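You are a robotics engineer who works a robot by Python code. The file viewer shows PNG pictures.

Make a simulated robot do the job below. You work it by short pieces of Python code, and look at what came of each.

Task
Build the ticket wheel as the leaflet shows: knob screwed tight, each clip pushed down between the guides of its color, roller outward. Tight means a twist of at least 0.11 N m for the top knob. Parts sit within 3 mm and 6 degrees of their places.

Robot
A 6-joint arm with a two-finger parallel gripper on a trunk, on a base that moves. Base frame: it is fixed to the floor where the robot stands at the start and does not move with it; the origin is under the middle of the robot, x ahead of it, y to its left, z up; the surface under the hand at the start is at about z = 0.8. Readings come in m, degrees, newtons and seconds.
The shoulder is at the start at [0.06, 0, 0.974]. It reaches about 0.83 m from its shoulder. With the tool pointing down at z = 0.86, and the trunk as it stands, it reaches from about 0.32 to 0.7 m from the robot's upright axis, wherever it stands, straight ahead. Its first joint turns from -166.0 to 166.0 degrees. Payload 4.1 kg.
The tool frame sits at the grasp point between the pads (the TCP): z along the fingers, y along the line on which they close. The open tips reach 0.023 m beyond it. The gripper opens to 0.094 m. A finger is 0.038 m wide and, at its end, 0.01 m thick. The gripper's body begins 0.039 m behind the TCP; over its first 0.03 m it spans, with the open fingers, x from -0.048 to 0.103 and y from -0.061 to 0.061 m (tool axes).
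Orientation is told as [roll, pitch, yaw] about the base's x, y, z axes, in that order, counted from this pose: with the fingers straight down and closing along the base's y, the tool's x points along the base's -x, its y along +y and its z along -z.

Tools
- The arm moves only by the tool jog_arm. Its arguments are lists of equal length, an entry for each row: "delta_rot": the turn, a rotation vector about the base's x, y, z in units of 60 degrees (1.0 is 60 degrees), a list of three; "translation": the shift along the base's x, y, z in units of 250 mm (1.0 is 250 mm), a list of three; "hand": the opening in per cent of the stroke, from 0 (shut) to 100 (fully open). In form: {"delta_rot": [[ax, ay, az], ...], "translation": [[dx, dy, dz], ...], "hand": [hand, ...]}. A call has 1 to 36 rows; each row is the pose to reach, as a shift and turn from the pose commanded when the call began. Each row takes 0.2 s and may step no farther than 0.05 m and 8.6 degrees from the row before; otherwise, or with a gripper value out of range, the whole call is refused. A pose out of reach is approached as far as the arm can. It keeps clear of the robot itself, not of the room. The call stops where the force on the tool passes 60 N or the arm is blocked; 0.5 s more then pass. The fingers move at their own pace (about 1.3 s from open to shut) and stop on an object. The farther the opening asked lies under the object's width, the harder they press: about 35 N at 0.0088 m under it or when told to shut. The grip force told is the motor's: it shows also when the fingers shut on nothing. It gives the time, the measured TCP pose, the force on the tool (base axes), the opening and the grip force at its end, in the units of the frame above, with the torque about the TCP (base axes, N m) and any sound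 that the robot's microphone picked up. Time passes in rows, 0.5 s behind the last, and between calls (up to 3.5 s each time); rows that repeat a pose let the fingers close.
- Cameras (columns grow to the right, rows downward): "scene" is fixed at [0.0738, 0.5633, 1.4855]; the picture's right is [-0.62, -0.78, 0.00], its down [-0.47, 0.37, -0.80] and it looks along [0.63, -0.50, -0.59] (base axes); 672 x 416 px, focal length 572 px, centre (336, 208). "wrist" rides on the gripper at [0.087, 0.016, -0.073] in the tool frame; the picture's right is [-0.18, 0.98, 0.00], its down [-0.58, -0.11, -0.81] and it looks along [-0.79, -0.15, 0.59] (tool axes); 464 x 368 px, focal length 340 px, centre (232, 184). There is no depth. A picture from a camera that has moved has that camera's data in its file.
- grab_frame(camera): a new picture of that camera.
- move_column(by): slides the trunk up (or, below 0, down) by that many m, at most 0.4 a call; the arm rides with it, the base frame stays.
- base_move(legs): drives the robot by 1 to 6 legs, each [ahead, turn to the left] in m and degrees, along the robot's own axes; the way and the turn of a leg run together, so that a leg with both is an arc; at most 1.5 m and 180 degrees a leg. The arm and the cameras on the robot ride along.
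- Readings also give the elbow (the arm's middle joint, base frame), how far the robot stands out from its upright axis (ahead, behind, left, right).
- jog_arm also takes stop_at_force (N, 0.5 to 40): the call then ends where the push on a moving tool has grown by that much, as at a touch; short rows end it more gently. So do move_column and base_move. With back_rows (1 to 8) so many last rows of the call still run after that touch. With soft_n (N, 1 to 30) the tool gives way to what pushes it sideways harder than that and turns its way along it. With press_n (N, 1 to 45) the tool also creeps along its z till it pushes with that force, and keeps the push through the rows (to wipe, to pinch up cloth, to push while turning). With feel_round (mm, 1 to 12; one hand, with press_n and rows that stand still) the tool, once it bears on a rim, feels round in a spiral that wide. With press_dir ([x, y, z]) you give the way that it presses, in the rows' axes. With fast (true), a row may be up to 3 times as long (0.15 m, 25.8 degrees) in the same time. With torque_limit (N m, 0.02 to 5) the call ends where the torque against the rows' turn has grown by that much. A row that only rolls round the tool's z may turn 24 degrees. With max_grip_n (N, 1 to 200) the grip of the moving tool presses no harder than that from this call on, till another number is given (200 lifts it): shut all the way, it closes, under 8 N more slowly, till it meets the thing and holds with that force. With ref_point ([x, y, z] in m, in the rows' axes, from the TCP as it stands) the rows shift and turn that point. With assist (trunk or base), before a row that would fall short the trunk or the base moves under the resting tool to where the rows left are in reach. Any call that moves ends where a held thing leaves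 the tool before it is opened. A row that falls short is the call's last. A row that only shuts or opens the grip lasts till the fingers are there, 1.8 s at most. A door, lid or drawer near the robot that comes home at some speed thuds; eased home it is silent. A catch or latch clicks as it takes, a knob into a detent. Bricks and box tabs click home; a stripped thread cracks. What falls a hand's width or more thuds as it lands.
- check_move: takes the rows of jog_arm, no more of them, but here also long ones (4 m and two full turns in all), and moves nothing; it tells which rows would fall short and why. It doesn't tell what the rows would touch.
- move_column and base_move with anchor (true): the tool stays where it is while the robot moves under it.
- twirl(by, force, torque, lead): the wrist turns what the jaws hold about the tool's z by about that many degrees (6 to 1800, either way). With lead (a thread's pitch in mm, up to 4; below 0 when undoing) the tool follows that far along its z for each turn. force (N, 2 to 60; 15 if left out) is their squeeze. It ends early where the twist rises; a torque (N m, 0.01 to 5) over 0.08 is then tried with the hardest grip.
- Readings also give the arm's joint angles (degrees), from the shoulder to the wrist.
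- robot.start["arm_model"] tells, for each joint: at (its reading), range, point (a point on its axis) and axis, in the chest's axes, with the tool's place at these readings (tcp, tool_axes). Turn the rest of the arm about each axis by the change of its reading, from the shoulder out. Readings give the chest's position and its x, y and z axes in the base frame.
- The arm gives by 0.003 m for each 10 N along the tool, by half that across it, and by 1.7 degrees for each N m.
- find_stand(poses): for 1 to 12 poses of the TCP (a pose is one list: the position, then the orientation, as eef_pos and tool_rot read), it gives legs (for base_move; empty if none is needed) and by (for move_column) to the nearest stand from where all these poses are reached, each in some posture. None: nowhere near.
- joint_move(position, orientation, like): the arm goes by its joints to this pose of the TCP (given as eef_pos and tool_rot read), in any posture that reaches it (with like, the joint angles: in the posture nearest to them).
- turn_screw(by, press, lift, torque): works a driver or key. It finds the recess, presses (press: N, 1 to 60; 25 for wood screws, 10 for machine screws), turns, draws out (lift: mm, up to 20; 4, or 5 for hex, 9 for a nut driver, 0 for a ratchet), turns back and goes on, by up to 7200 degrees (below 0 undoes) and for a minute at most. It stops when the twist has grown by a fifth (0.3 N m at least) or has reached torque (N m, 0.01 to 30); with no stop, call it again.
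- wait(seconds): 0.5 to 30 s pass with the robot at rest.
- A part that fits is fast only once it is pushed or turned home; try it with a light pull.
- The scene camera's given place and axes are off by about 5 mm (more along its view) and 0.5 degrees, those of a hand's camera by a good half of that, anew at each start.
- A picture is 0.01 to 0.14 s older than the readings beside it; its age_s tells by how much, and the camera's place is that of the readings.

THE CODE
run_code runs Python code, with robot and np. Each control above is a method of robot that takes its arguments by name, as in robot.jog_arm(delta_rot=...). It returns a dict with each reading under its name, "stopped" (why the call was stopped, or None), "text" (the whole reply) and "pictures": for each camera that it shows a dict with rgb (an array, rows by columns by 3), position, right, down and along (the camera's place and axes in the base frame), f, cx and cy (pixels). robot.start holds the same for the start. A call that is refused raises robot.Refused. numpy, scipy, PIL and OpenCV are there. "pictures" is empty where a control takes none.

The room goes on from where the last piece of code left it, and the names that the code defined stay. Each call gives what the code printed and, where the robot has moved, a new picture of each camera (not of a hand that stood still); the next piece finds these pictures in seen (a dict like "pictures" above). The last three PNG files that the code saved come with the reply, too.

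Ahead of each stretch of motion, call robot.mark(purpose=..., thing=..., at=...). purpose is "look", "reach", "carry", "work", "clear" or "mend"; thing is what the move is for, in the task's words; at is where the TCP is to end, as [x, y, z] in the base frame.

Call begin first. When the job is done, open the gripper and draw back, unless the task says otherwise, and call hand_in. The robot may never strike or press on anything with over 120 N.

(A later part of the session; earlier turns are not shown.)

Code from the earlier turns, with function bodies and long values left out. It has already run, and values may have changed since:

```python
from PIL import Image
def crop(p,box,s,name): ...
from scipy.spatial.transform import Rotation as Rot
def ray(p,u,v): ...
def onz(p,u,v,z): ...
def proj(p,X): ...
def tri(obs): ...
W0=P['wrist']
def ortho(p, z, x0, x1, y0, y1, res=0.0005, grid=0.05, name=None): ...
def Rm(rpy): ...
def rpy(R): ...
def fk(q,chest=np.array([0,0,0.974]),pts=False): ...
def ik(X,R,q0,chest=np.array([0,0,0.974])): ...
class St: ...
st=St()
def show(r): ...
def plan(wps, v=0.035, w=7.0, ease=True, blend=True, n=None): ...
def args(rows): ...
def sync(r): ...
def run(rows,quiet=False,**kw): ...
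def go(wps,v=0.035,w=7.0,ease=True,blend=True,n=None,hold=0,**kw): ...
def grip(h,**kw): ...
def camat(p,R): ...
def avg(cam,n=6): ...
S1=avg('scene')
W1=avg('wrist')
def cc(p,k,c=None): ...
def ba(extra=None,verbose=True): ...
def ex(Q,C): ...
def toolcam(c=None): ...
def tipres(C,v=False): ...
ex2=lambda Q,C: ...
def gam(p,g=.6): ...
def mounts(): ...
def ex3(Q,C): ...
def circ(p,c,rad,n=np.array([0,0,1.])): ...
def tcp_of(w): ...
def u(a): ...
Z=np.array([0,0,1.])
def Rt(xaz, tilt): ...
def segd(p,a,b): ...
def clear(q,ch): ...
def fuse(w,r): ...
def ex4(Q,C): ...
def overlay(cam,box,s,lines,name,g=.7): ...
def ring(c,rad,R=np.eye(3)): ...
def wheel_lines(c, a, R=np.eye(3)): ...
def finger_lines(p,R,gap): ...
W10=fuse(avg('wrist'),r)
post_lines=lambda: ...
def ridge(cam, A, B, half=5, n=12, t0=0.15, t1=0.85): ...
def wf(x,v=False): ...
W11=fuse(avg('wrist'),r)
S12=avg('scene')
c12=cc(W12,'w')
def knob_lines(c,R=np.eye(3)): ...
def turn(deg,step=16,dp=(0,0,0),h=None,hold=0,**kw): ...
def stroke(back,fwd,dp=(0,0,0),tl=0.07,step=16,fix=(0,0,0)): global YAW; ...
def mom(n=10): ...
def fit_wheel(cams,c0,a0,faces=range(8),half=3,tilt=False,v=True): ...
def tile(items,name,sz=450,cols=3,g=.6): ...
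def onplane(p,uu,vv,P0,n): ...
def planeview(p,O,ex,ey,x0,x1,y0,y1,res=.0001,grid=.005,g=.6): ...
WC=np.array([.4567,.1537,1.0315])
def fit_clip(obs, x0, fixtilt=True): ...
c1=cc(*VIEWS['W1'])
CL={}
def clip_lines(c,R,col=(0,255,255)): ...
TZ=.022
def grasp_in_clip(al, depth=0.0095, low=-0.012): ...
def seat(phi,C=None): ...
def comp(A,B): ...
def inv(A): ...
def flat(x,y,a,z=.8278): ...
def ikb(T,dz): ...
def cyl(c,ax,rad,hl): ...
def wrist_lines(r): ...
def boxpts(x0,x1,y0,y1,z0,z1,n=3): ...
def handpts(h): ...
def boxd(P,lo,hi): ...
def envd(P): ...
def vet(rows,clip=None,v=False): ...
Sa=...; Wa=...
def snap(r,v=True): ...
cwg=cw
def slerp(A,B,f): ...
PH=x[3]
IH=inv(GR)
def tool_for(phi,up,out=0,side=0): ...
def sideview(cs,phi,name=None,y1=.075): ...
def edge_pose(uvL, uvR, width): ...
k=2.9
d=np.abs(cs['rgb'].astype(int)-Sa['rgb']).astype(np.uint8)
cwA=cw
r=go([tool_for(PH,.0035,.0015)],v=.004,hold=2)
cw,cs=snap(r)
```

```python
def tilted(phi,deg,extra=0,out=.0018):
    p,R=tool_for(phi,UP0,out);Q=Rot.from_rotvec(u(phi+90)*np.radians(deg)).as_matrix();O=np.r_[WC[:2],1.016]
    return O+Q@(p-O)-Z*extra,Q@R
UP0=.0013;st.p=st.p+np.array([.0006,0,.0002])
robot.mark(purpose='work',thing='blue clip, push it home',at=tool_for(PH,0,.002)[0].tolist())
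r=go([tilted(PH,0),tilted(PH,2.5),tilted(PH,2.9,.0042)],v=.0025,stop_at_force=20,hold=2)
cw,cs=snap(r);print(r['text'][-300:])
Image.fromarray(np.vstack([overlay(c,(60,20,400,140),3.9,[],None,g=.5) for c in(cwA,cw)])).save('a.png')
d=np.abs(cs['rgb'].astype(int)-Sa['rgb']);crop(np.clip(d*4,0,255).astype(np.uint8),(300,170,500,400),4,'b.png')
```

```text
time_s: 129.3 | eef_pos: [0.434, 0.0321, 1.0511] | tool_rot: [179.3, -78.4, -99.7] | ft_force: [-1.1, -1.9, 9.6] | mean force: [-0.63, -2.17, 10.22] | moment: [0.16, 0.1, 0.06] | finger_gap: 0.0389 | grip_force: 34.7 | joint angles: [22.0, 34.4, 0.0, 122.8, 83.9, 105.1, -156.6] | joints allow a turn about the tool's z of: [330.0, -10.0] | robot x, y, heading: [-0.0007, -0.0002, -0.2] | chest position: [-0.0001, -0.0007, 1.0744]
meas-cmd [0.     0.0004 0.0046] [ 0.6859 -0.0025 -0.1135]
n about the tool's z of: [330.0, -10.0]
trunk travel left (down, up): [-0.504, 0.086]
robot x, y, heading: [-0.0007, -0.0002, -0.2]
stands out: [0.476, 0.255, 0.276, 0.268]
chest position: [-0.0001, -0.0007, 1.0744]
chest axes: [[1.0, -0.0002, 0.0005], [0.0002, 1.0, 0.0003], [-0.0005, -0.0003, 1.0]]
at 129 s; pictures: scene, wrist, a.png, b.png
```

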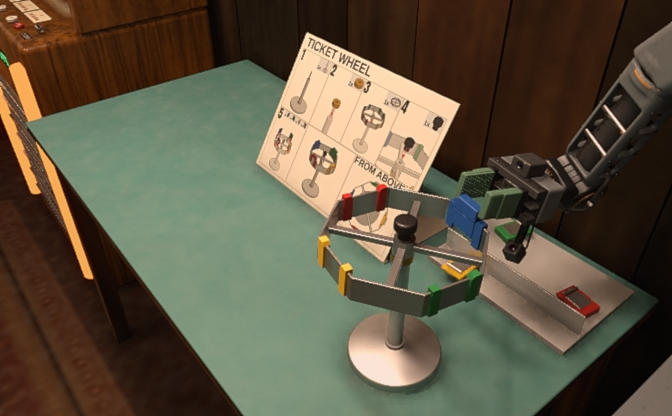

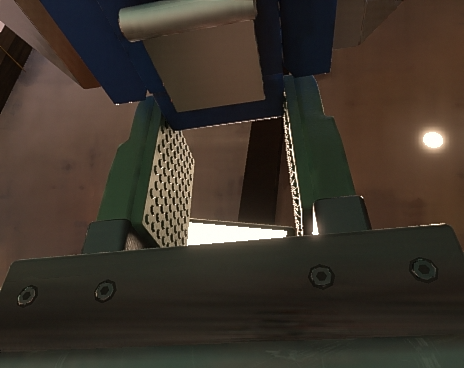

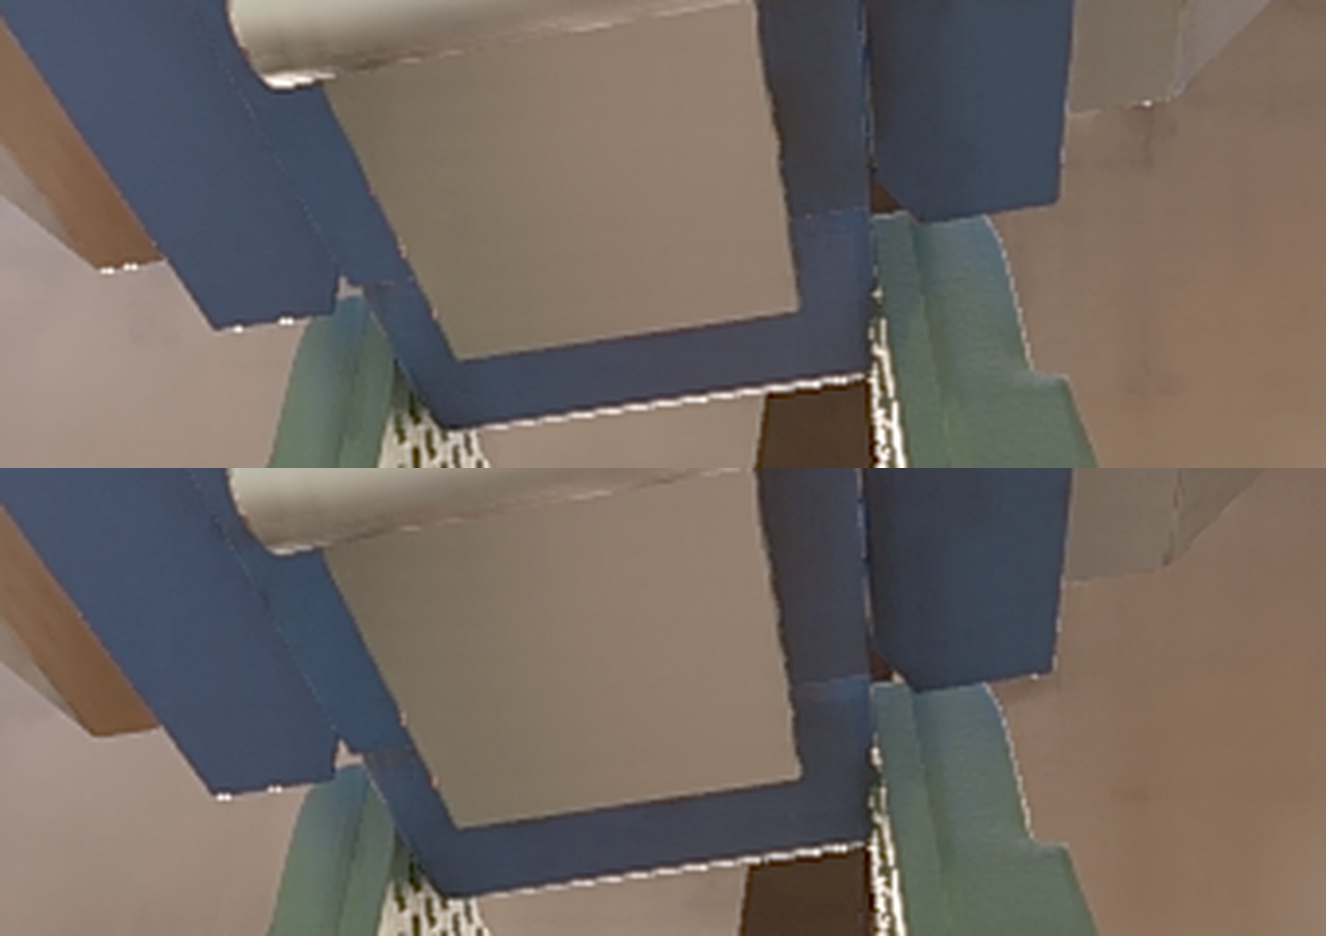

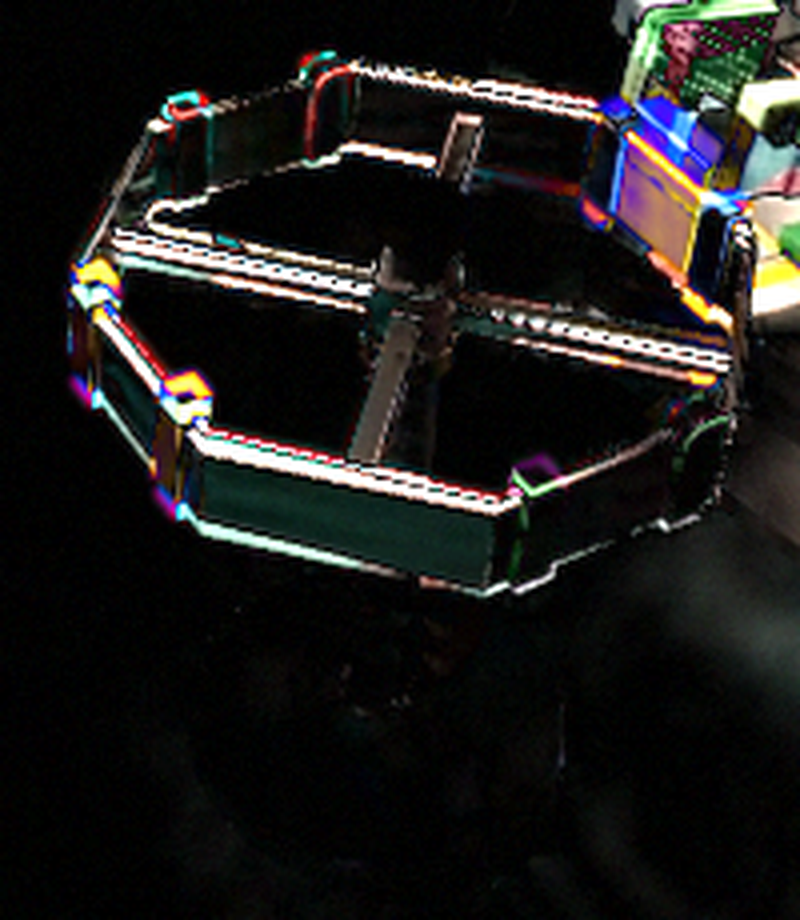

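```python
r=go([tilted(PH,2.9,.0078,out=.0022)],n=3,stop_at_force=11,hold=2)
cw,cs=snap(r)
Image.fromarray(np.vstack([overlay(c,(60,20,400,140),3.9,[],None,g=.5) for c in(cwA,cw)])).save('a.png')
d=np.abs(cs['rgb'].astype(int)-Sa['rgb']);crop(np.clip(d*4,0,255).astype(np.uint8),(300,170,500,400),4,'b.png')
```

```text
time_s: 130.5 | eef_pos: [0.4334, 0.0311, 1.0498] | tool_rot: [179.1, -77.8, -99.6] | ft_force: [-0.8, -0.7, 20.5] | mean force: [0.12, -1.69, 19.84] | moment: [0.48, 0.15, 0.05] | finger_gap: 0.0389 | grip_force: 35.3 | joint angles: [22.0, 35.0, 0.0, 122.6, 84.1, 105.6, -156.9] | joints allow a turn about the tool's z of: [330.0, -10.0] | robot x, y, heading: [-0.0007, -0.0002, -0.2] | chest position: [-0.001, -0.0003, 1.0744]
meas-cmd [-0.0002  0.0004  0.0066] [ 1.2745 -0.0704 -0.1656]
at 131 s; pictures: scene, wrist, a.png, b.png
```

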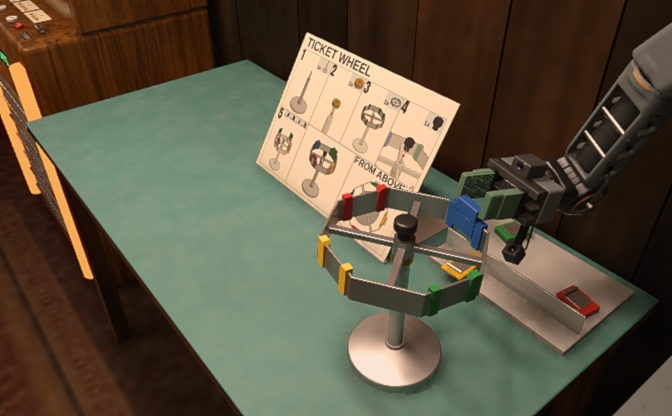

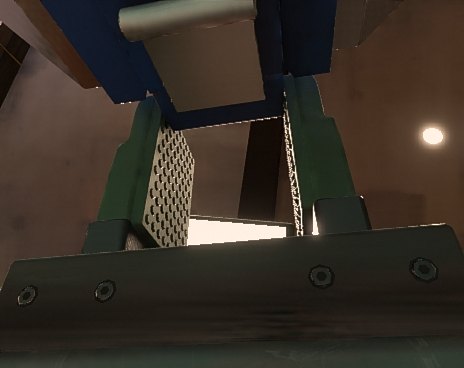

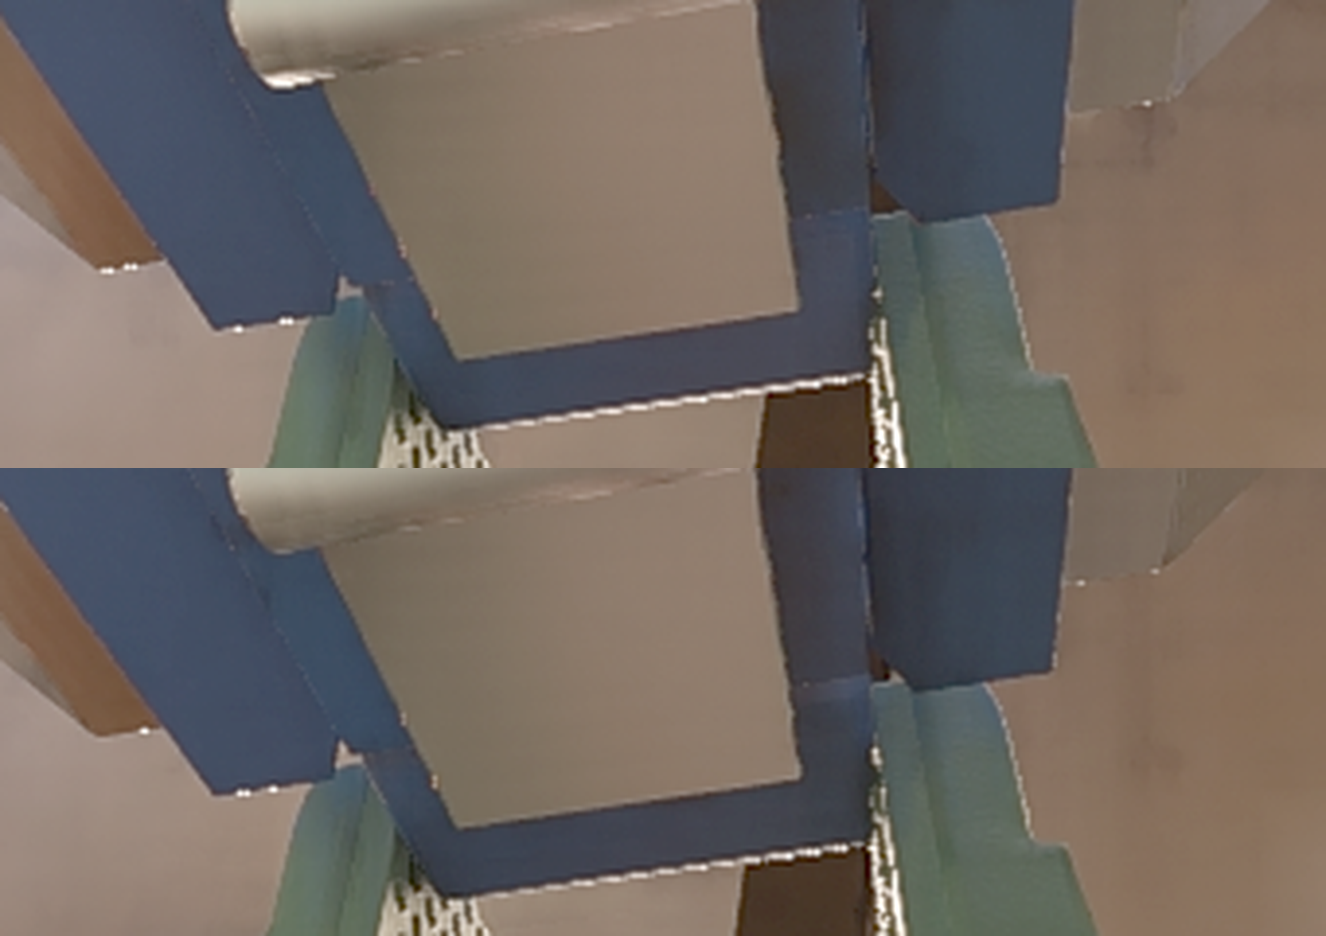

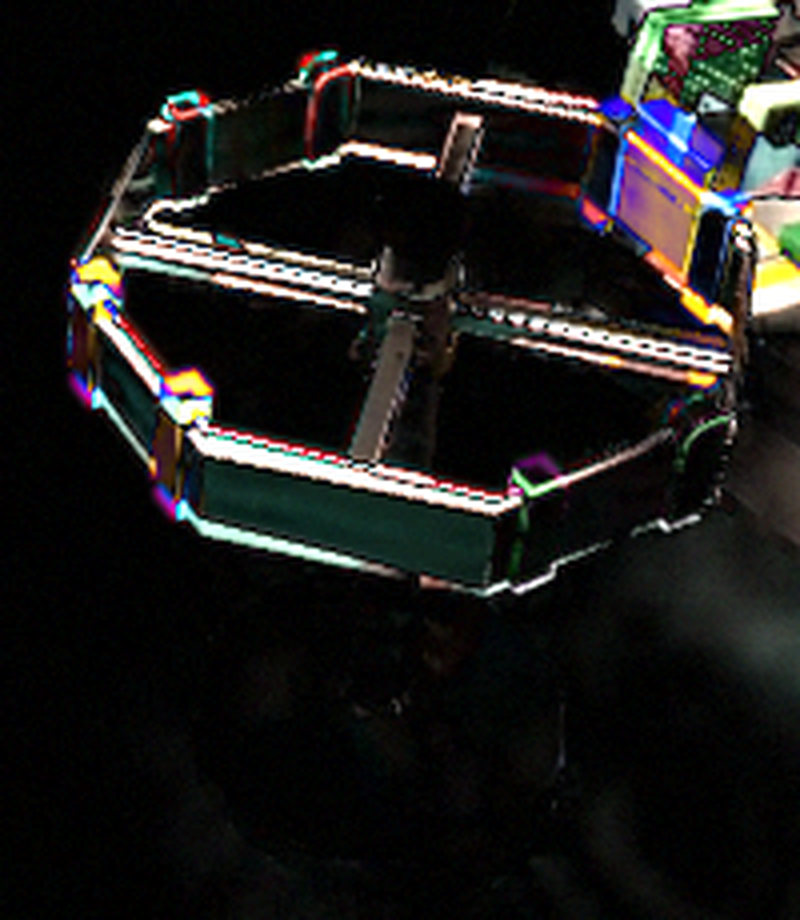

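```python
robot.mark(purpose='work',thing='blue clip, light pull to check',at=tool_for(PH,.003,.002)[0].tolist())
r=go([tilted(PH,2.5),tilted(PH,0),tilted(PH,0,-.0013)],v=.004,hold=2)
cw,cs=snap(r)
Image.fromarray(np.vstack([overlay(c,(60,20,400,140),3.9,[],None,g=.5) for c in(cwA,cw)])).save('a.png')
d=np.abs(cs['rgb'].astype(int)-Sa['rgb']);crop(np.clip(d*4,0,255).astype(np.uint8),(300,170,500,400),4,'b.png')
```

```text
time_s: 132.2 | eef_pos: [0.4352, 0.0333, 1.0585] | tool_rot: [177.5, -81.8, -97.8] | ft_force: [-0.1, -0.7, -0.6] | mean force: [-0.08, 0.53, -0.17] | moment: [-0.05, -0.01, -0.03] | finger_gap: 0.0389 | grip_force: 35.0 | joint angles: [22.0, 31.1, 0.0, 123.4, 83.0, 102.3, -154.1] | joints allow a turn about the tool's z of: [320.0, -10.0] | robot x, y, heading: [-0.0007, -0.0002, -0.2] | chest position: [-0.0003, 0.0004, 1.0728]
meas-cmd [0.0006 0.0002 0.0007] [ 0.2292  0.3201 -0.0311]
at 132 s; pictures: scene, wrist, a.png, b.png
```

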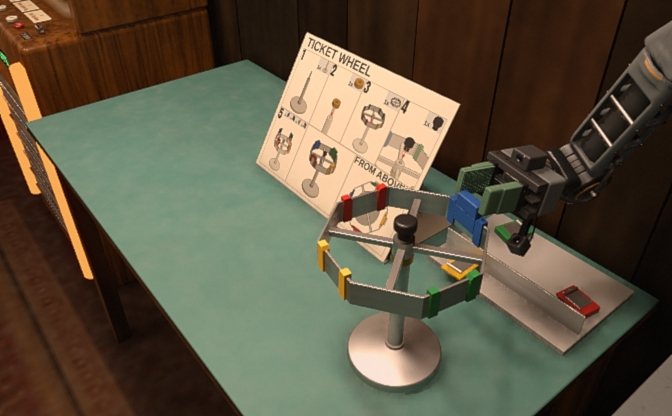

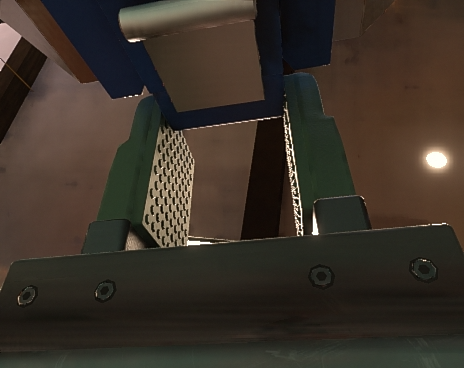

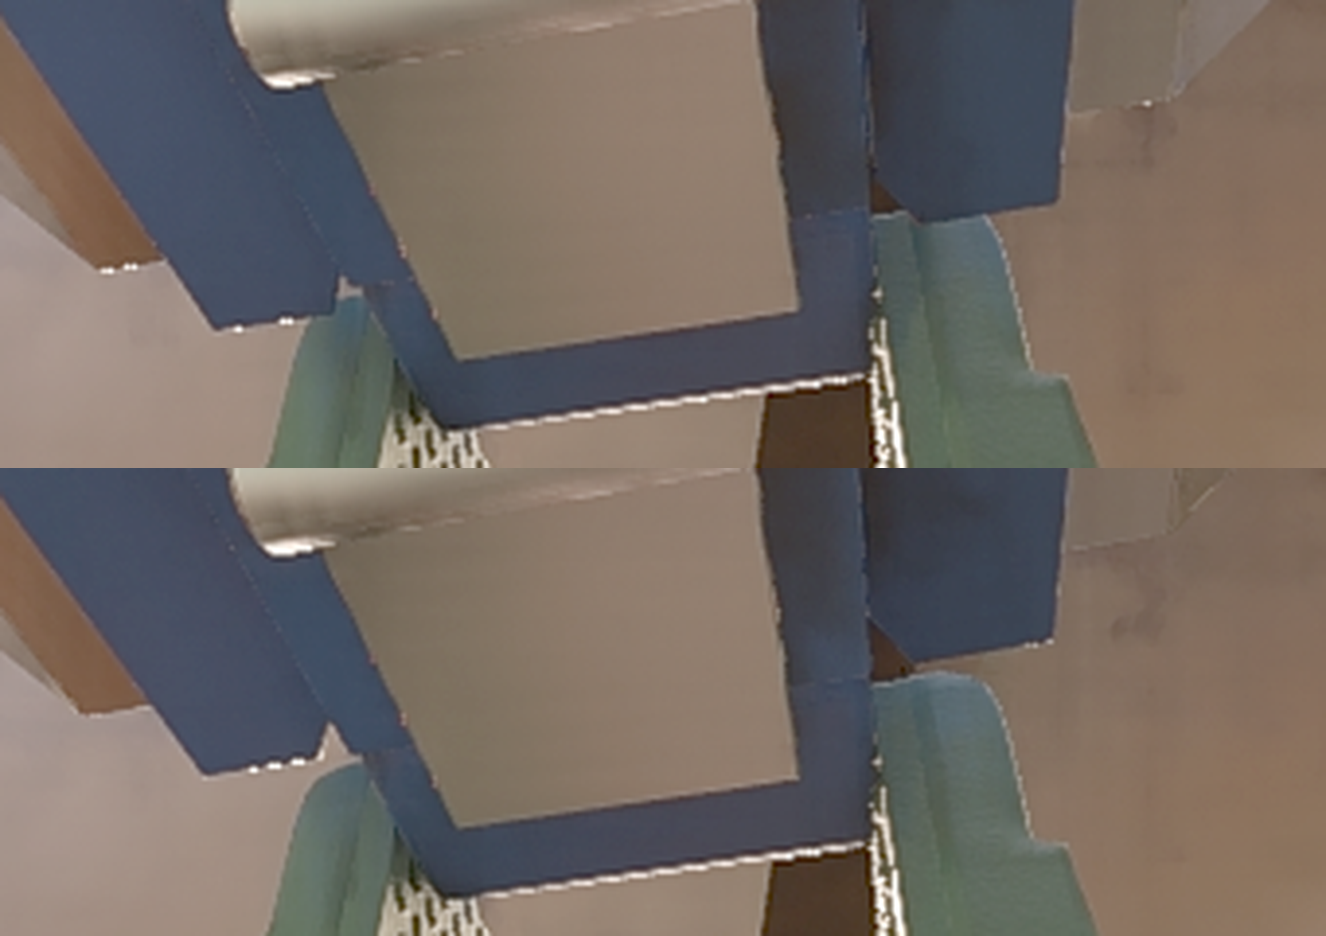

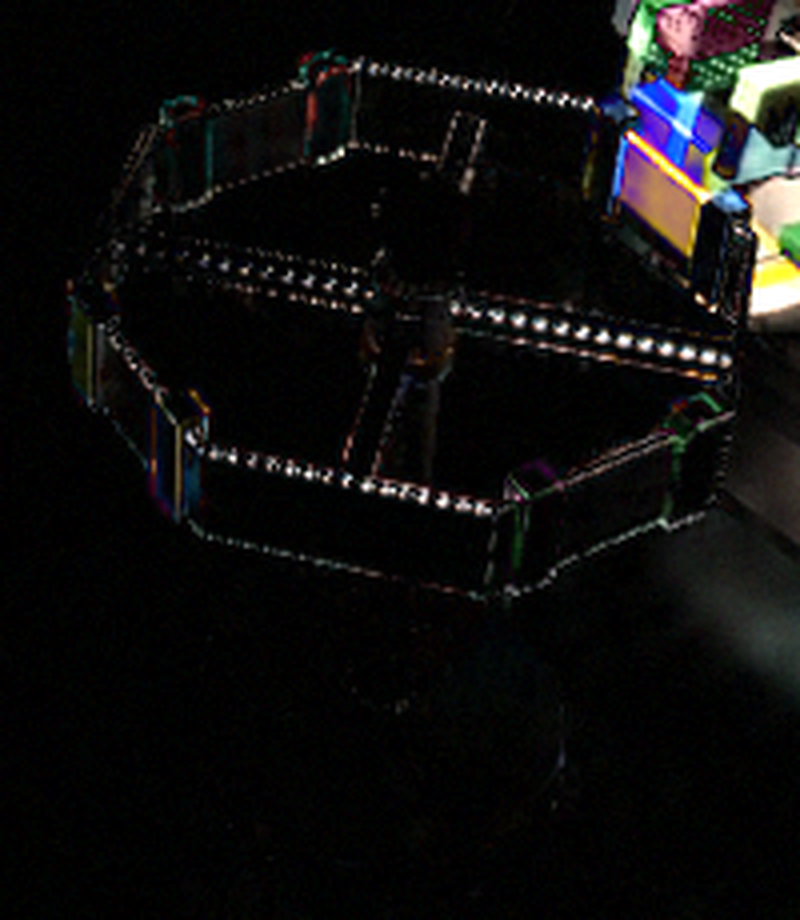

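```python
def sweep_rows(phi0,dphi,al,cam_foot=True,n=24,h=48):
    # fingers stay loosely beside the clip's head while the hand comes upright and goes round the post
    rows=[];S=seat(phi0);p0=S[1].T@(st.p-S[0]);R0_=S[1].T@st.R;sg=1 if cam_foot else -1
    off=np.array([.019*sg,0,TZ]);c0=p0+R0_@off;b0=90-al
    t=np.linspace(0,1,n+1)[1:];sm=lambda x:(lambda y:y*y*(3-2*y))(np.clip(x,0,1))
    for x in t:
        fb=.5*sm(x/.85)+.5*min(x/.85,1);fp=sm((x-.05)/.95)
        R=Rot.from_rotvec([np.radians(b0*fb),0,0]).as_matrix()@R0_
        c=c0+np.array([-c0[0]*fb,.02*fb,.0012*min(1,x*6)])
        p,RR=comp(seat(phi0+dphi*fp),(c-R@off,R));rows.append((p,RR,h))
    return rows
robot.mark(purpose='work',thing='blue clip, seat it',at=tilted(PH,0,.0015)[0].tolist())
r=go([tilted(PH,0,.0015)],n=2,quiet=True);r=grip(48)
cw,cs=snap(r);cwB=cw
Image.fromarray(np.vstack([overlay(c,(60,20,400,140),3.9,[],None,g=.5) for c in(cwA,cw)])).save('a.png')
rows=sweep_rows(PH,90,-8);vet(rows,v=True);print(rows[-1][0],rpy(rows[-1][1]))
print(max(np.degrees(Rot.from_matrix(b[1]@a[1].T).magnitude()) for a,b in zip(rows,rows[1:])))
print([round(float((p+handpts(48)@R.T)[:54,2].min()),4) for p,R,h in rows])
print(robot.check_move(**args(rows))['text'])
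```

```text
time_s: 133.7 | eef_pos: [0.4347, 0.0343, 1.0557] | tool_rot: [177.8, -81.8, -98.1] | ft_force: [-0.6, 0.8, -0.8] | mean force: [-0.18, -0.21, -0.15] | moment: [0.01, -0.01, -0.02] | finger_gap: 0.0448 | grip_force: 0.2 | joint angles: [22.0, 31.7, 0.0, 123.4, 82.9, 102.3, -154.6] | joints allow a turn about the tool's z of: [320.0, -10.0] | robot x, y, heading: [-0.0007, -0.0002, -0.2] | chest position: [-0.0003, 0.0003, 1.0728]
meas-cmd [-0.0001  0.0001  0.0004] [ 0.2439  0.297  -0.0588]
rows 24 ikerr 0 qmin [ -15.4   25.     0.    78.2   -0.    68.7 -154.3] qmax [  22.1   32.2    0.   123.3   81.8  100.  -131.7] maxstep [2.9 1.8 0.  5.  6.  3.3 3.1] 
 near {('hand', 'wheel'): (0.0, 0)}
[[  22.1   29.9    0.   123.3   81.8  100.  -153.4]
 [  22.1   28.1    0.   123.2   80.2   97.4 -151.7]
 [  21.8   26.6    0.   121.9   77.7   95.  -149.3]
 [  21.1   25.6    0.   119.6   74.3   92.8 -146.4]
 [  20.1   25.     0.   116.4   70.1   91.1 -143.3]
 [  18.7   25.     0.   112.5   65.2   89.8 -140.2]
 [  16.8   25.4    0.   108.    59.8   89.  -137.3]
 [  14.6   26.2    0.   103.1   54.1   88.7 -134.9]
 [  12.2   27.3    0.    98.1   48.2   88.7 -133. ]
 [   9.5   28.6    0.    93.2   42.2   88.9 -132. ]
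 [   6.6   29.8    0.    88.6   36.3   89.  -131.7]
 [   3.7   30.9    0.    84.7   30.5   88.9 -132.3]
 [   0.8   31.7    0.    81.6   25.1   88.2 -133.5]
 [  -2.    32.1    0.    79.5   19.9   86.9 -135.3]
 [  -4.7   32.2    0.    78.4   15.3   84.9 -137.5]
 [  -7.1   31.8    0.    78.2   11.2   82.3 -139.9]
 [  -9.3   31.2    0.    78.7    7.6   79.2 -142.3]
 [ -11.1   30.4    0.    79.8    4.7   75.9 -144.6]
 [ -12.7   29.6    0.    81.2    2.4   72.6 -146.7]
 [ -14.    28.7    0.    82.5    0.6   69.6 -148.6]
 [ -14.7   28.7    0.    82.6   -0.    68.7 -150.8]
 [ -15.1   29.1    0.    82.1   -0.    68.9 -152.7]
 [ -15.3   29.3    0.    81.7   -0.    69.  -153.9]
 [ -15.4   29.4    0.    81.6   -0.    69.  -154.3]]
[0.5534 0.1362 1.0633] [  0.       0.     169.7245]
8.346184578017464
[1.0348, 1.0387, 1.041, 1.0412, 1.0411, 1.041, 1.041, 1.0409, 1.0408, 1.0407, 1.0406, 1.0405, 1.0405, 1.0404, 1.0404, 1.0404, 1.0404, 1.0403, 1.0403, 1.0403, 1.0403, 1.0403, 1.0403, 1.0403]
every row is in reach
at 134 s; pictures: scene, wrist, a.png
```

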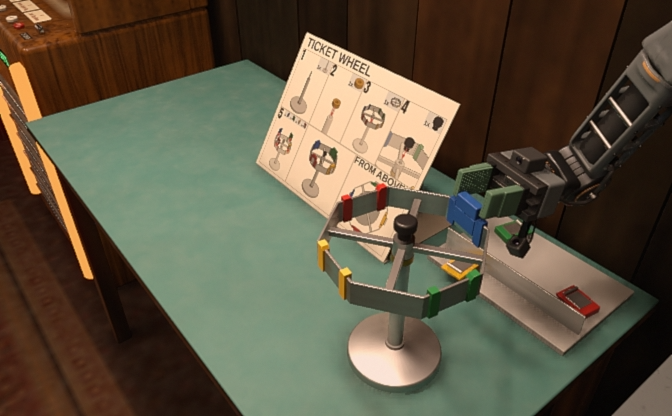

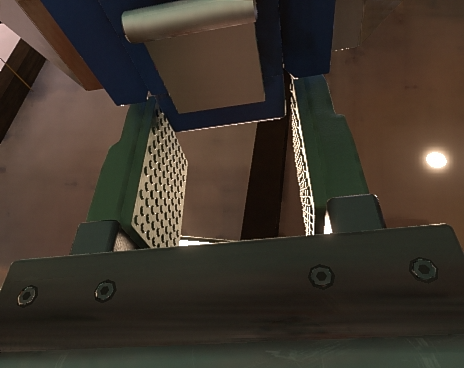

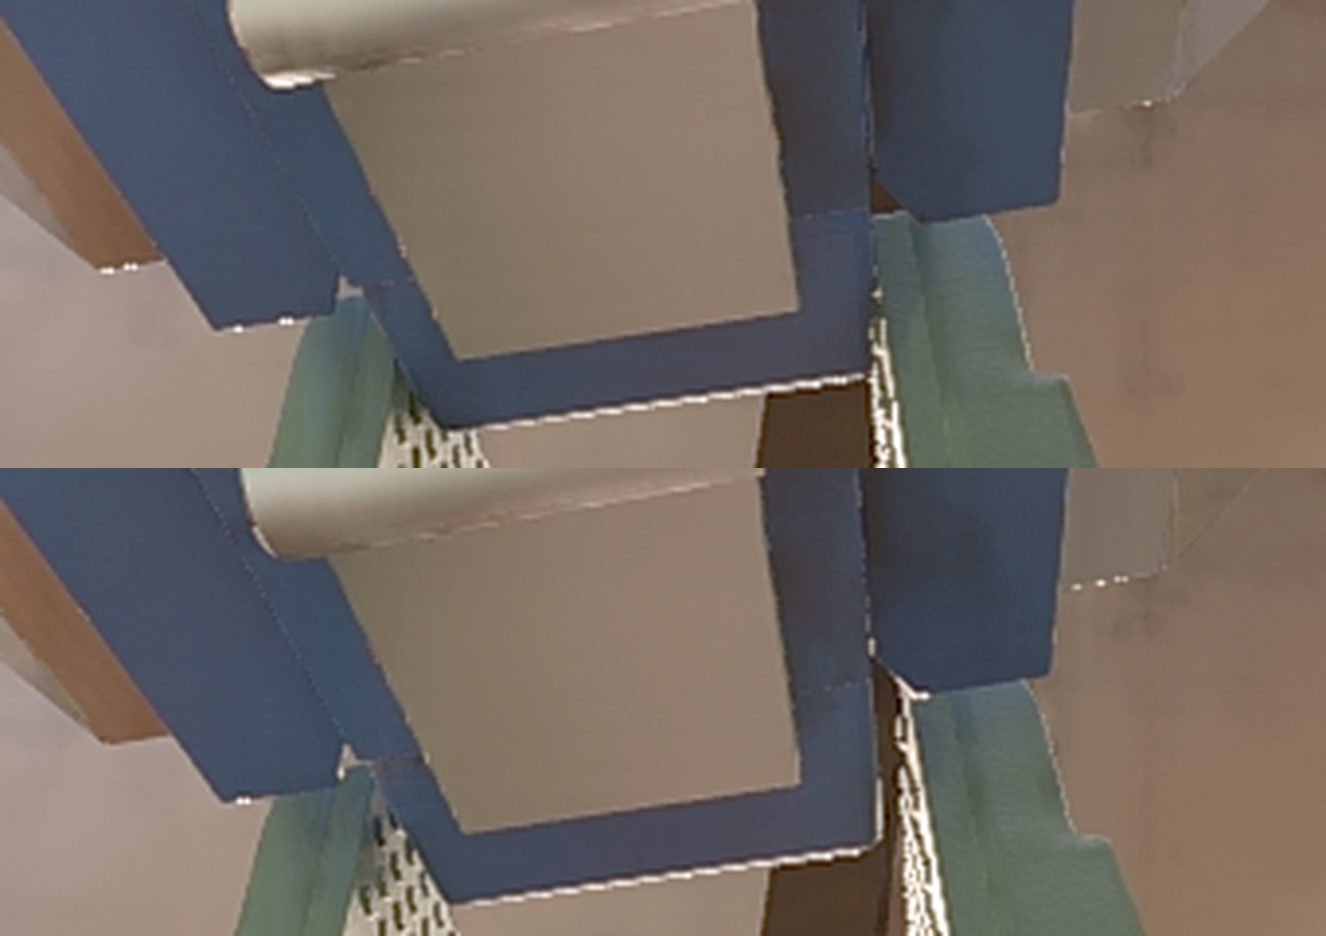

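```python
robot.mark(purpose='work',thing='wheel, spin the green guides round',at=rows[-1][0].tolist())
r=run(rows,stop_at_force=4)
cw,cs=snap(r)
x=fit_wheel([(cs,(0,1,4,5,6,7),4)],WC,PH-1.3,tilt=True)
overlay(cs,(310,160,500,400),5,wheel_lines(WC-Z*.034,x[3]),'b.png');overlay(cw,(0,0,464,260),2.9,wheel_lines(WC-Z*.034,x[3]),'a.png')
```

```text
time_s: 141.7 | eef_pos: [0.5526, 0.1363, 1.0621] | tool_rot: [-0.2, 0.1, 169.4] | ft_force: [0.4, -0.8, 0.6] | moment: [0.06, -0.03, 0.03] | finger_gap: 0.0448 | grip_force: 0.0 | joint angles: [-15.3, 29.2, 0.0, 82.3, 0.2, 68.3, -154.1] | joints allow a turn about the tool's z of: [320.0, -10.0] | robot x, y, heading: [-0.0007, -0.0002, -0.2] | chest position: [-0.0003, 0.0003, 1.0728]
meas-cmd [-0.0019  0.0006 -0.0012] [ 0.1634 -0.0928 -0.3375]
wheel [   0.4569    0.1531    1.0315 -102.3197] [-0.3087  0.3921] n 29 med 0.03649482198168297
at 142 s; pictures: scene, wrist, b.png, a.png
```

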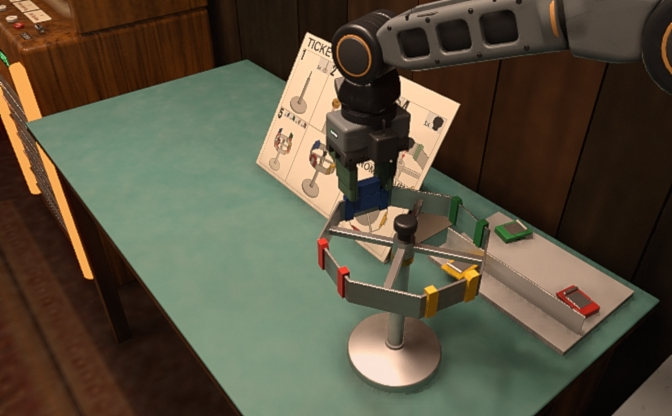

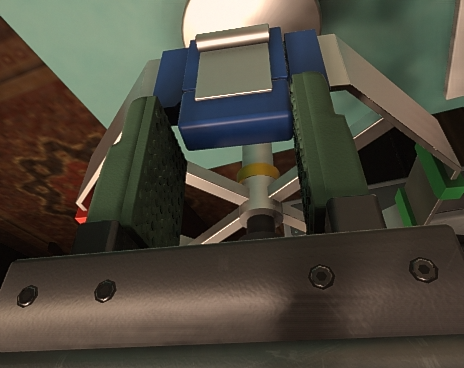

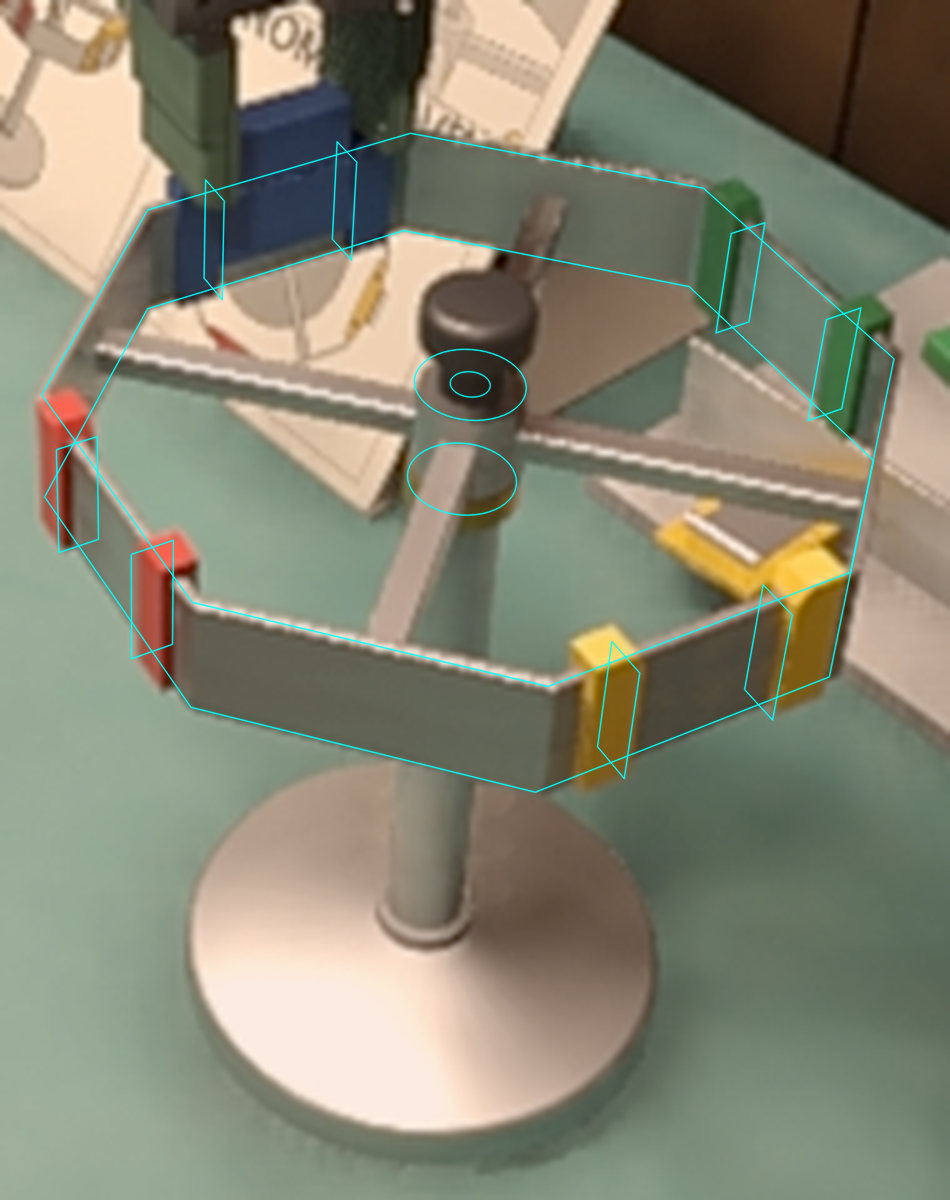

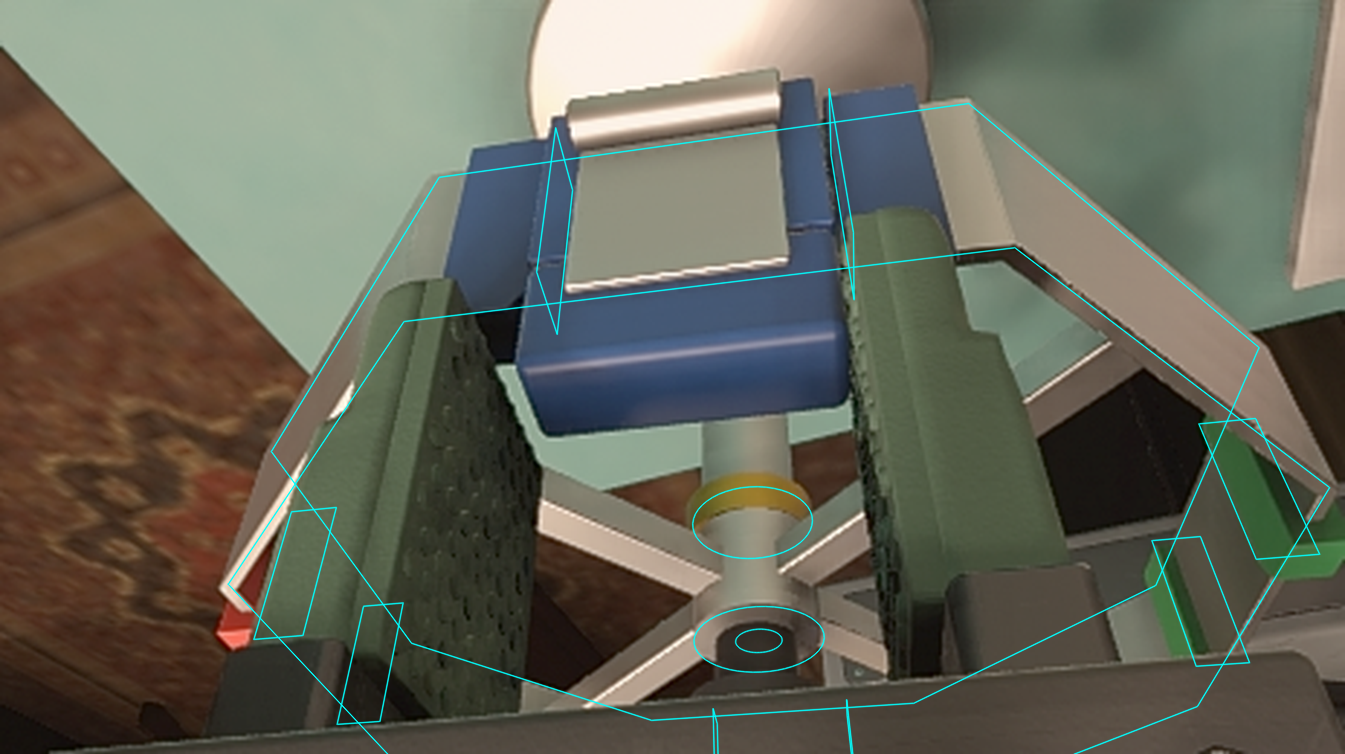

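```python
PH=x[3]
a=ortho(dict(cc(W10,'w'),rgb=gam(W10,.45)),0.0,-1.2,0.2,-0.8,0.4,res=.002,grid=.1)
b=ortho(dict(c12,rgb=gam(c12,.45)),0.0,-1.2,0.2,-0.8,0.4,res=.002,grid=.1)
Image.fromarray(np.hstack([a,b])).save('a.png')
Image.fromarray(np.vstack([np.hstack([gam(W10,.4),gam(W1,.4),gam(Wa,.4)]),np.hstack([gam(cwg,.4),gam(W11,.4),gam(W0,.4)])])).save('b.png')
cs=cc(S1,'s')
for yw in(-.26,-.3,-.35,-.4):
    print(yw,[round(onplane(cs,uu,vv,np.array([0,yw,0]),np.array([0,1.,0]))[0],3) for uu,vv in((348,10),(406,10),(497,90),(585,150),(645,240))],'W1',onplane(c1,8,101,np.array([0,yw,0]),np.array([0,1.,0])))
```

```text
-0.26 [np.float64(1.073), np.float64(0.891), np.float64(0.646), np.float64(0.457), np.float64(0.32)] W1 [ 0.6204 -0.26    0.832 ]
-0.3 [np.float64(1.122), np.float64(0.931), np.float64(0.674), np.float64(0.475), np.float64(0.332)] W1 [ 0.7007 -0.3     0.7306]
-0.35 [np.float64(1.182), np.float64(0.98), np.float64(0.709), np.float64(0.499), np.float64(0.347)] W1 [ 0.8012 -0.35    0.6038]
-0.4 [np.float64(1.243), np.float64(1.03), np.float64(0.743), np.float64(0.522), np.float64(0.361)] W1 [ 0.9017 -0.4     0.4771]
at 142 s; pictures: a.png, b.png
```

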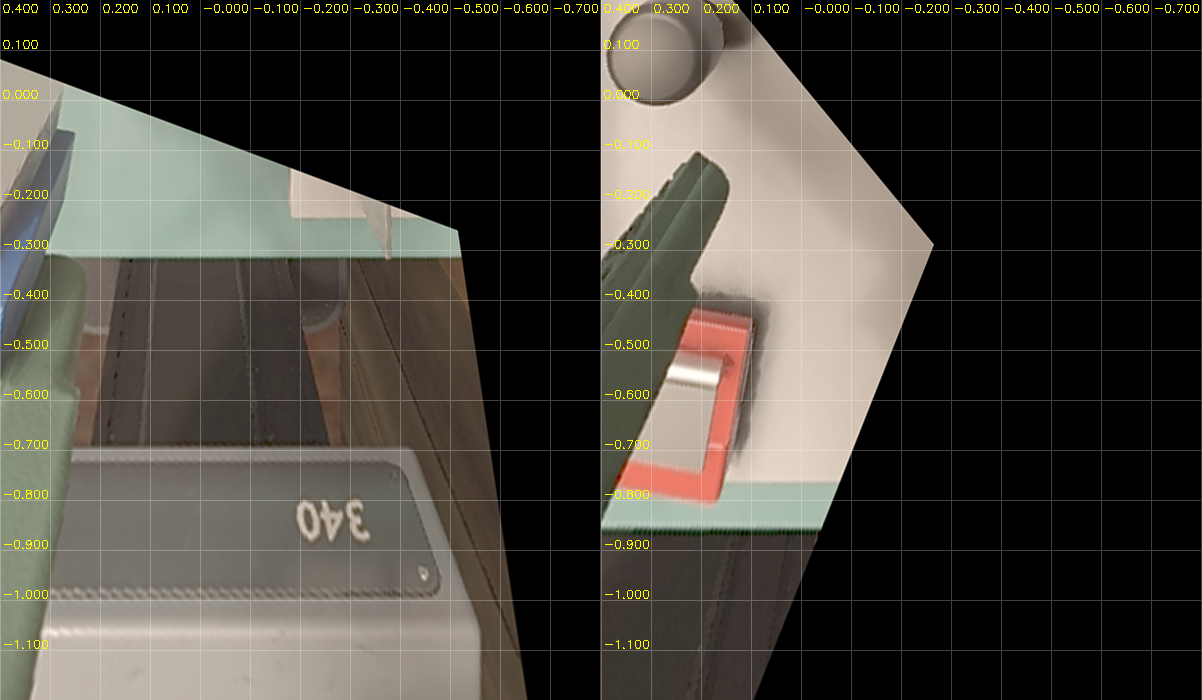

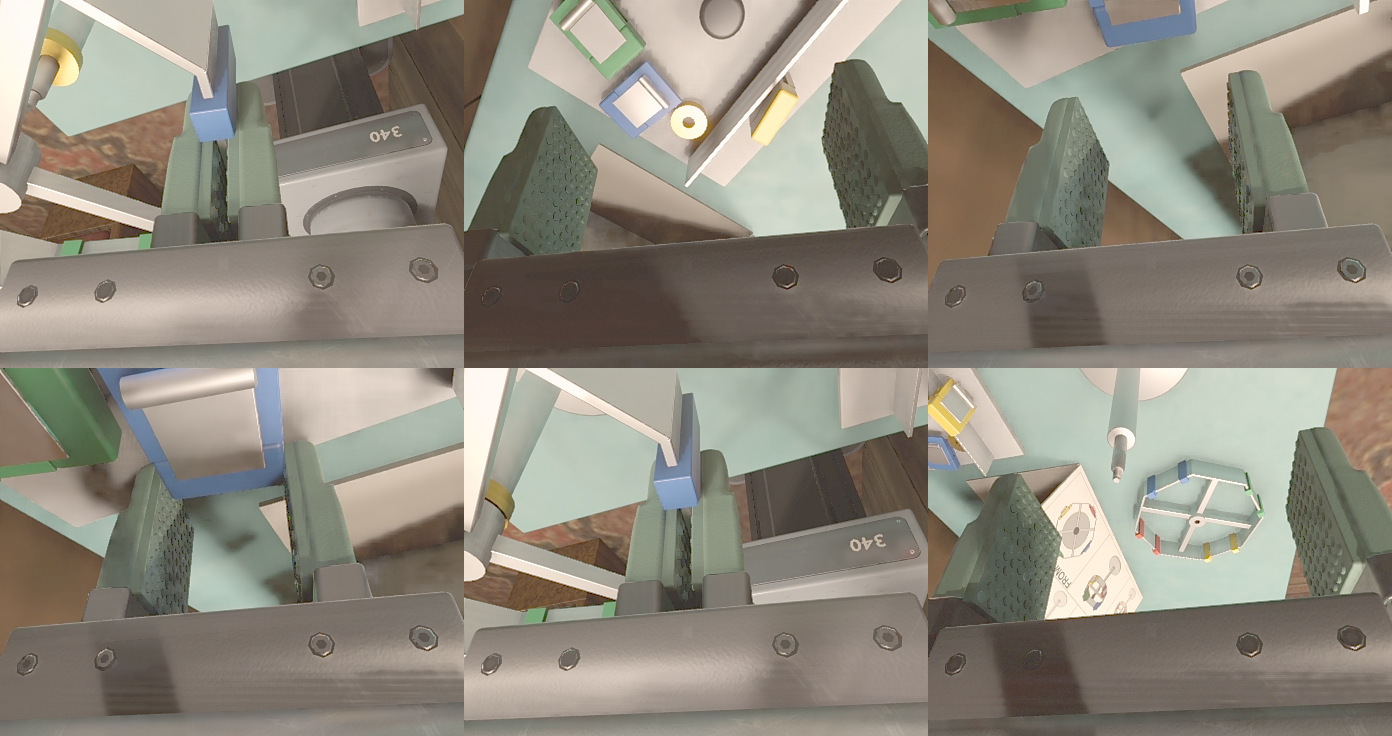

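```python
_envd=envd
def envd(P):
    d=_envd(P);d['wall']=P[:,1]+.278;return d
GR=grasp_in_clip(4,depth=.010,low=-.0103);CL['green']=flat(.5218,-.1727,73.0);Tg=comp(CL['green'],GR)
st.p=st.p+np.array([-.0006,.0003,-.0004])
robot.mark(purpose='clear',thing='blue clip',at=(st.p+Z*.03).tolist())
r=go([(st.p+Z*.03-u(80)*.002,None,54)],v=.015,quiet=True)
rows=plan([((.525,.0,1.09),Rt(-60,0),54),((.52,-.13,1.0),Rt(-100,4)),(Tg[0]+Z*.07,Tg[1]),(Tg[0]+Z*.04,)],w=7.5);M=vet(rows)
if all(v[0]>.008 for v in M.values()):
    robot.mark(purpose='reach',thing='green clip',at=Tg[0].tolist())
    r=run(rows+rows[-1:]);cw,cs=snap(r)
    overlay(cw,(60,0,400,260),3.8,clip_lines(*CL['green'])+clip_lines(*CL['yellow']),'a.png')
    x=fit_wheel([(cs,(0,1,3,4,5,6,7),3)],WC,PH,tilt=True);x=fit_wheel([(cs,(1,4,5,6,7),3)],WC,PH)
```

```text
rows 18 ikerr 0 qmin [ -14.6   19.8    0.    79.8   -5.9   42.7 -152.7] qmax [ 17.9  42.6   0.   96.3  -0.   73.  -86.6] maxstep [2.6 4.1 0.  2.4 1.  3.6 5.5] 
 near {('hand', 'wheel'): (0.018, 4), ('hand', 'wall'): (0.014, 17)}
time_s: 147.1 | eef_pos: [0.524, -0.1643, 0.8771] | tool_rot: [-0.2, 3.9, 72.6] | ft_force: [-0.5, -0.1, 0.1] | moment: [0.01, 0.01, -0.01] | finger_gap: 0.0495 | grip_force: 0.1 | joint angles: [18.0, 42.7, 0.0, 95.1, -5.8, 42.2, -86.3] | joints allow a turn about the tool's z of: [260.0, -80.0] | robot x, y, heading: [-0.0007, -0.0002, -0.2] | chest position: [-0.0003, 0.0004, 1.0729]
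meas-cmd [-0.0009 -0.0007 -0.001 ] [ 0.004  -0.2005 -0.4155]
wheel [   0.4559    0.1544    1.0333 -101.9867] [ 0.0393 -0.0888] n 44 med 0.07158166733177605
wheel [   0.4569    0.153     1.0316 -101.9332] [-0.1532 -0.0031] n 33 med 0.057982796432388635
at 147 s; pictures: scene, wrist, a.png
```

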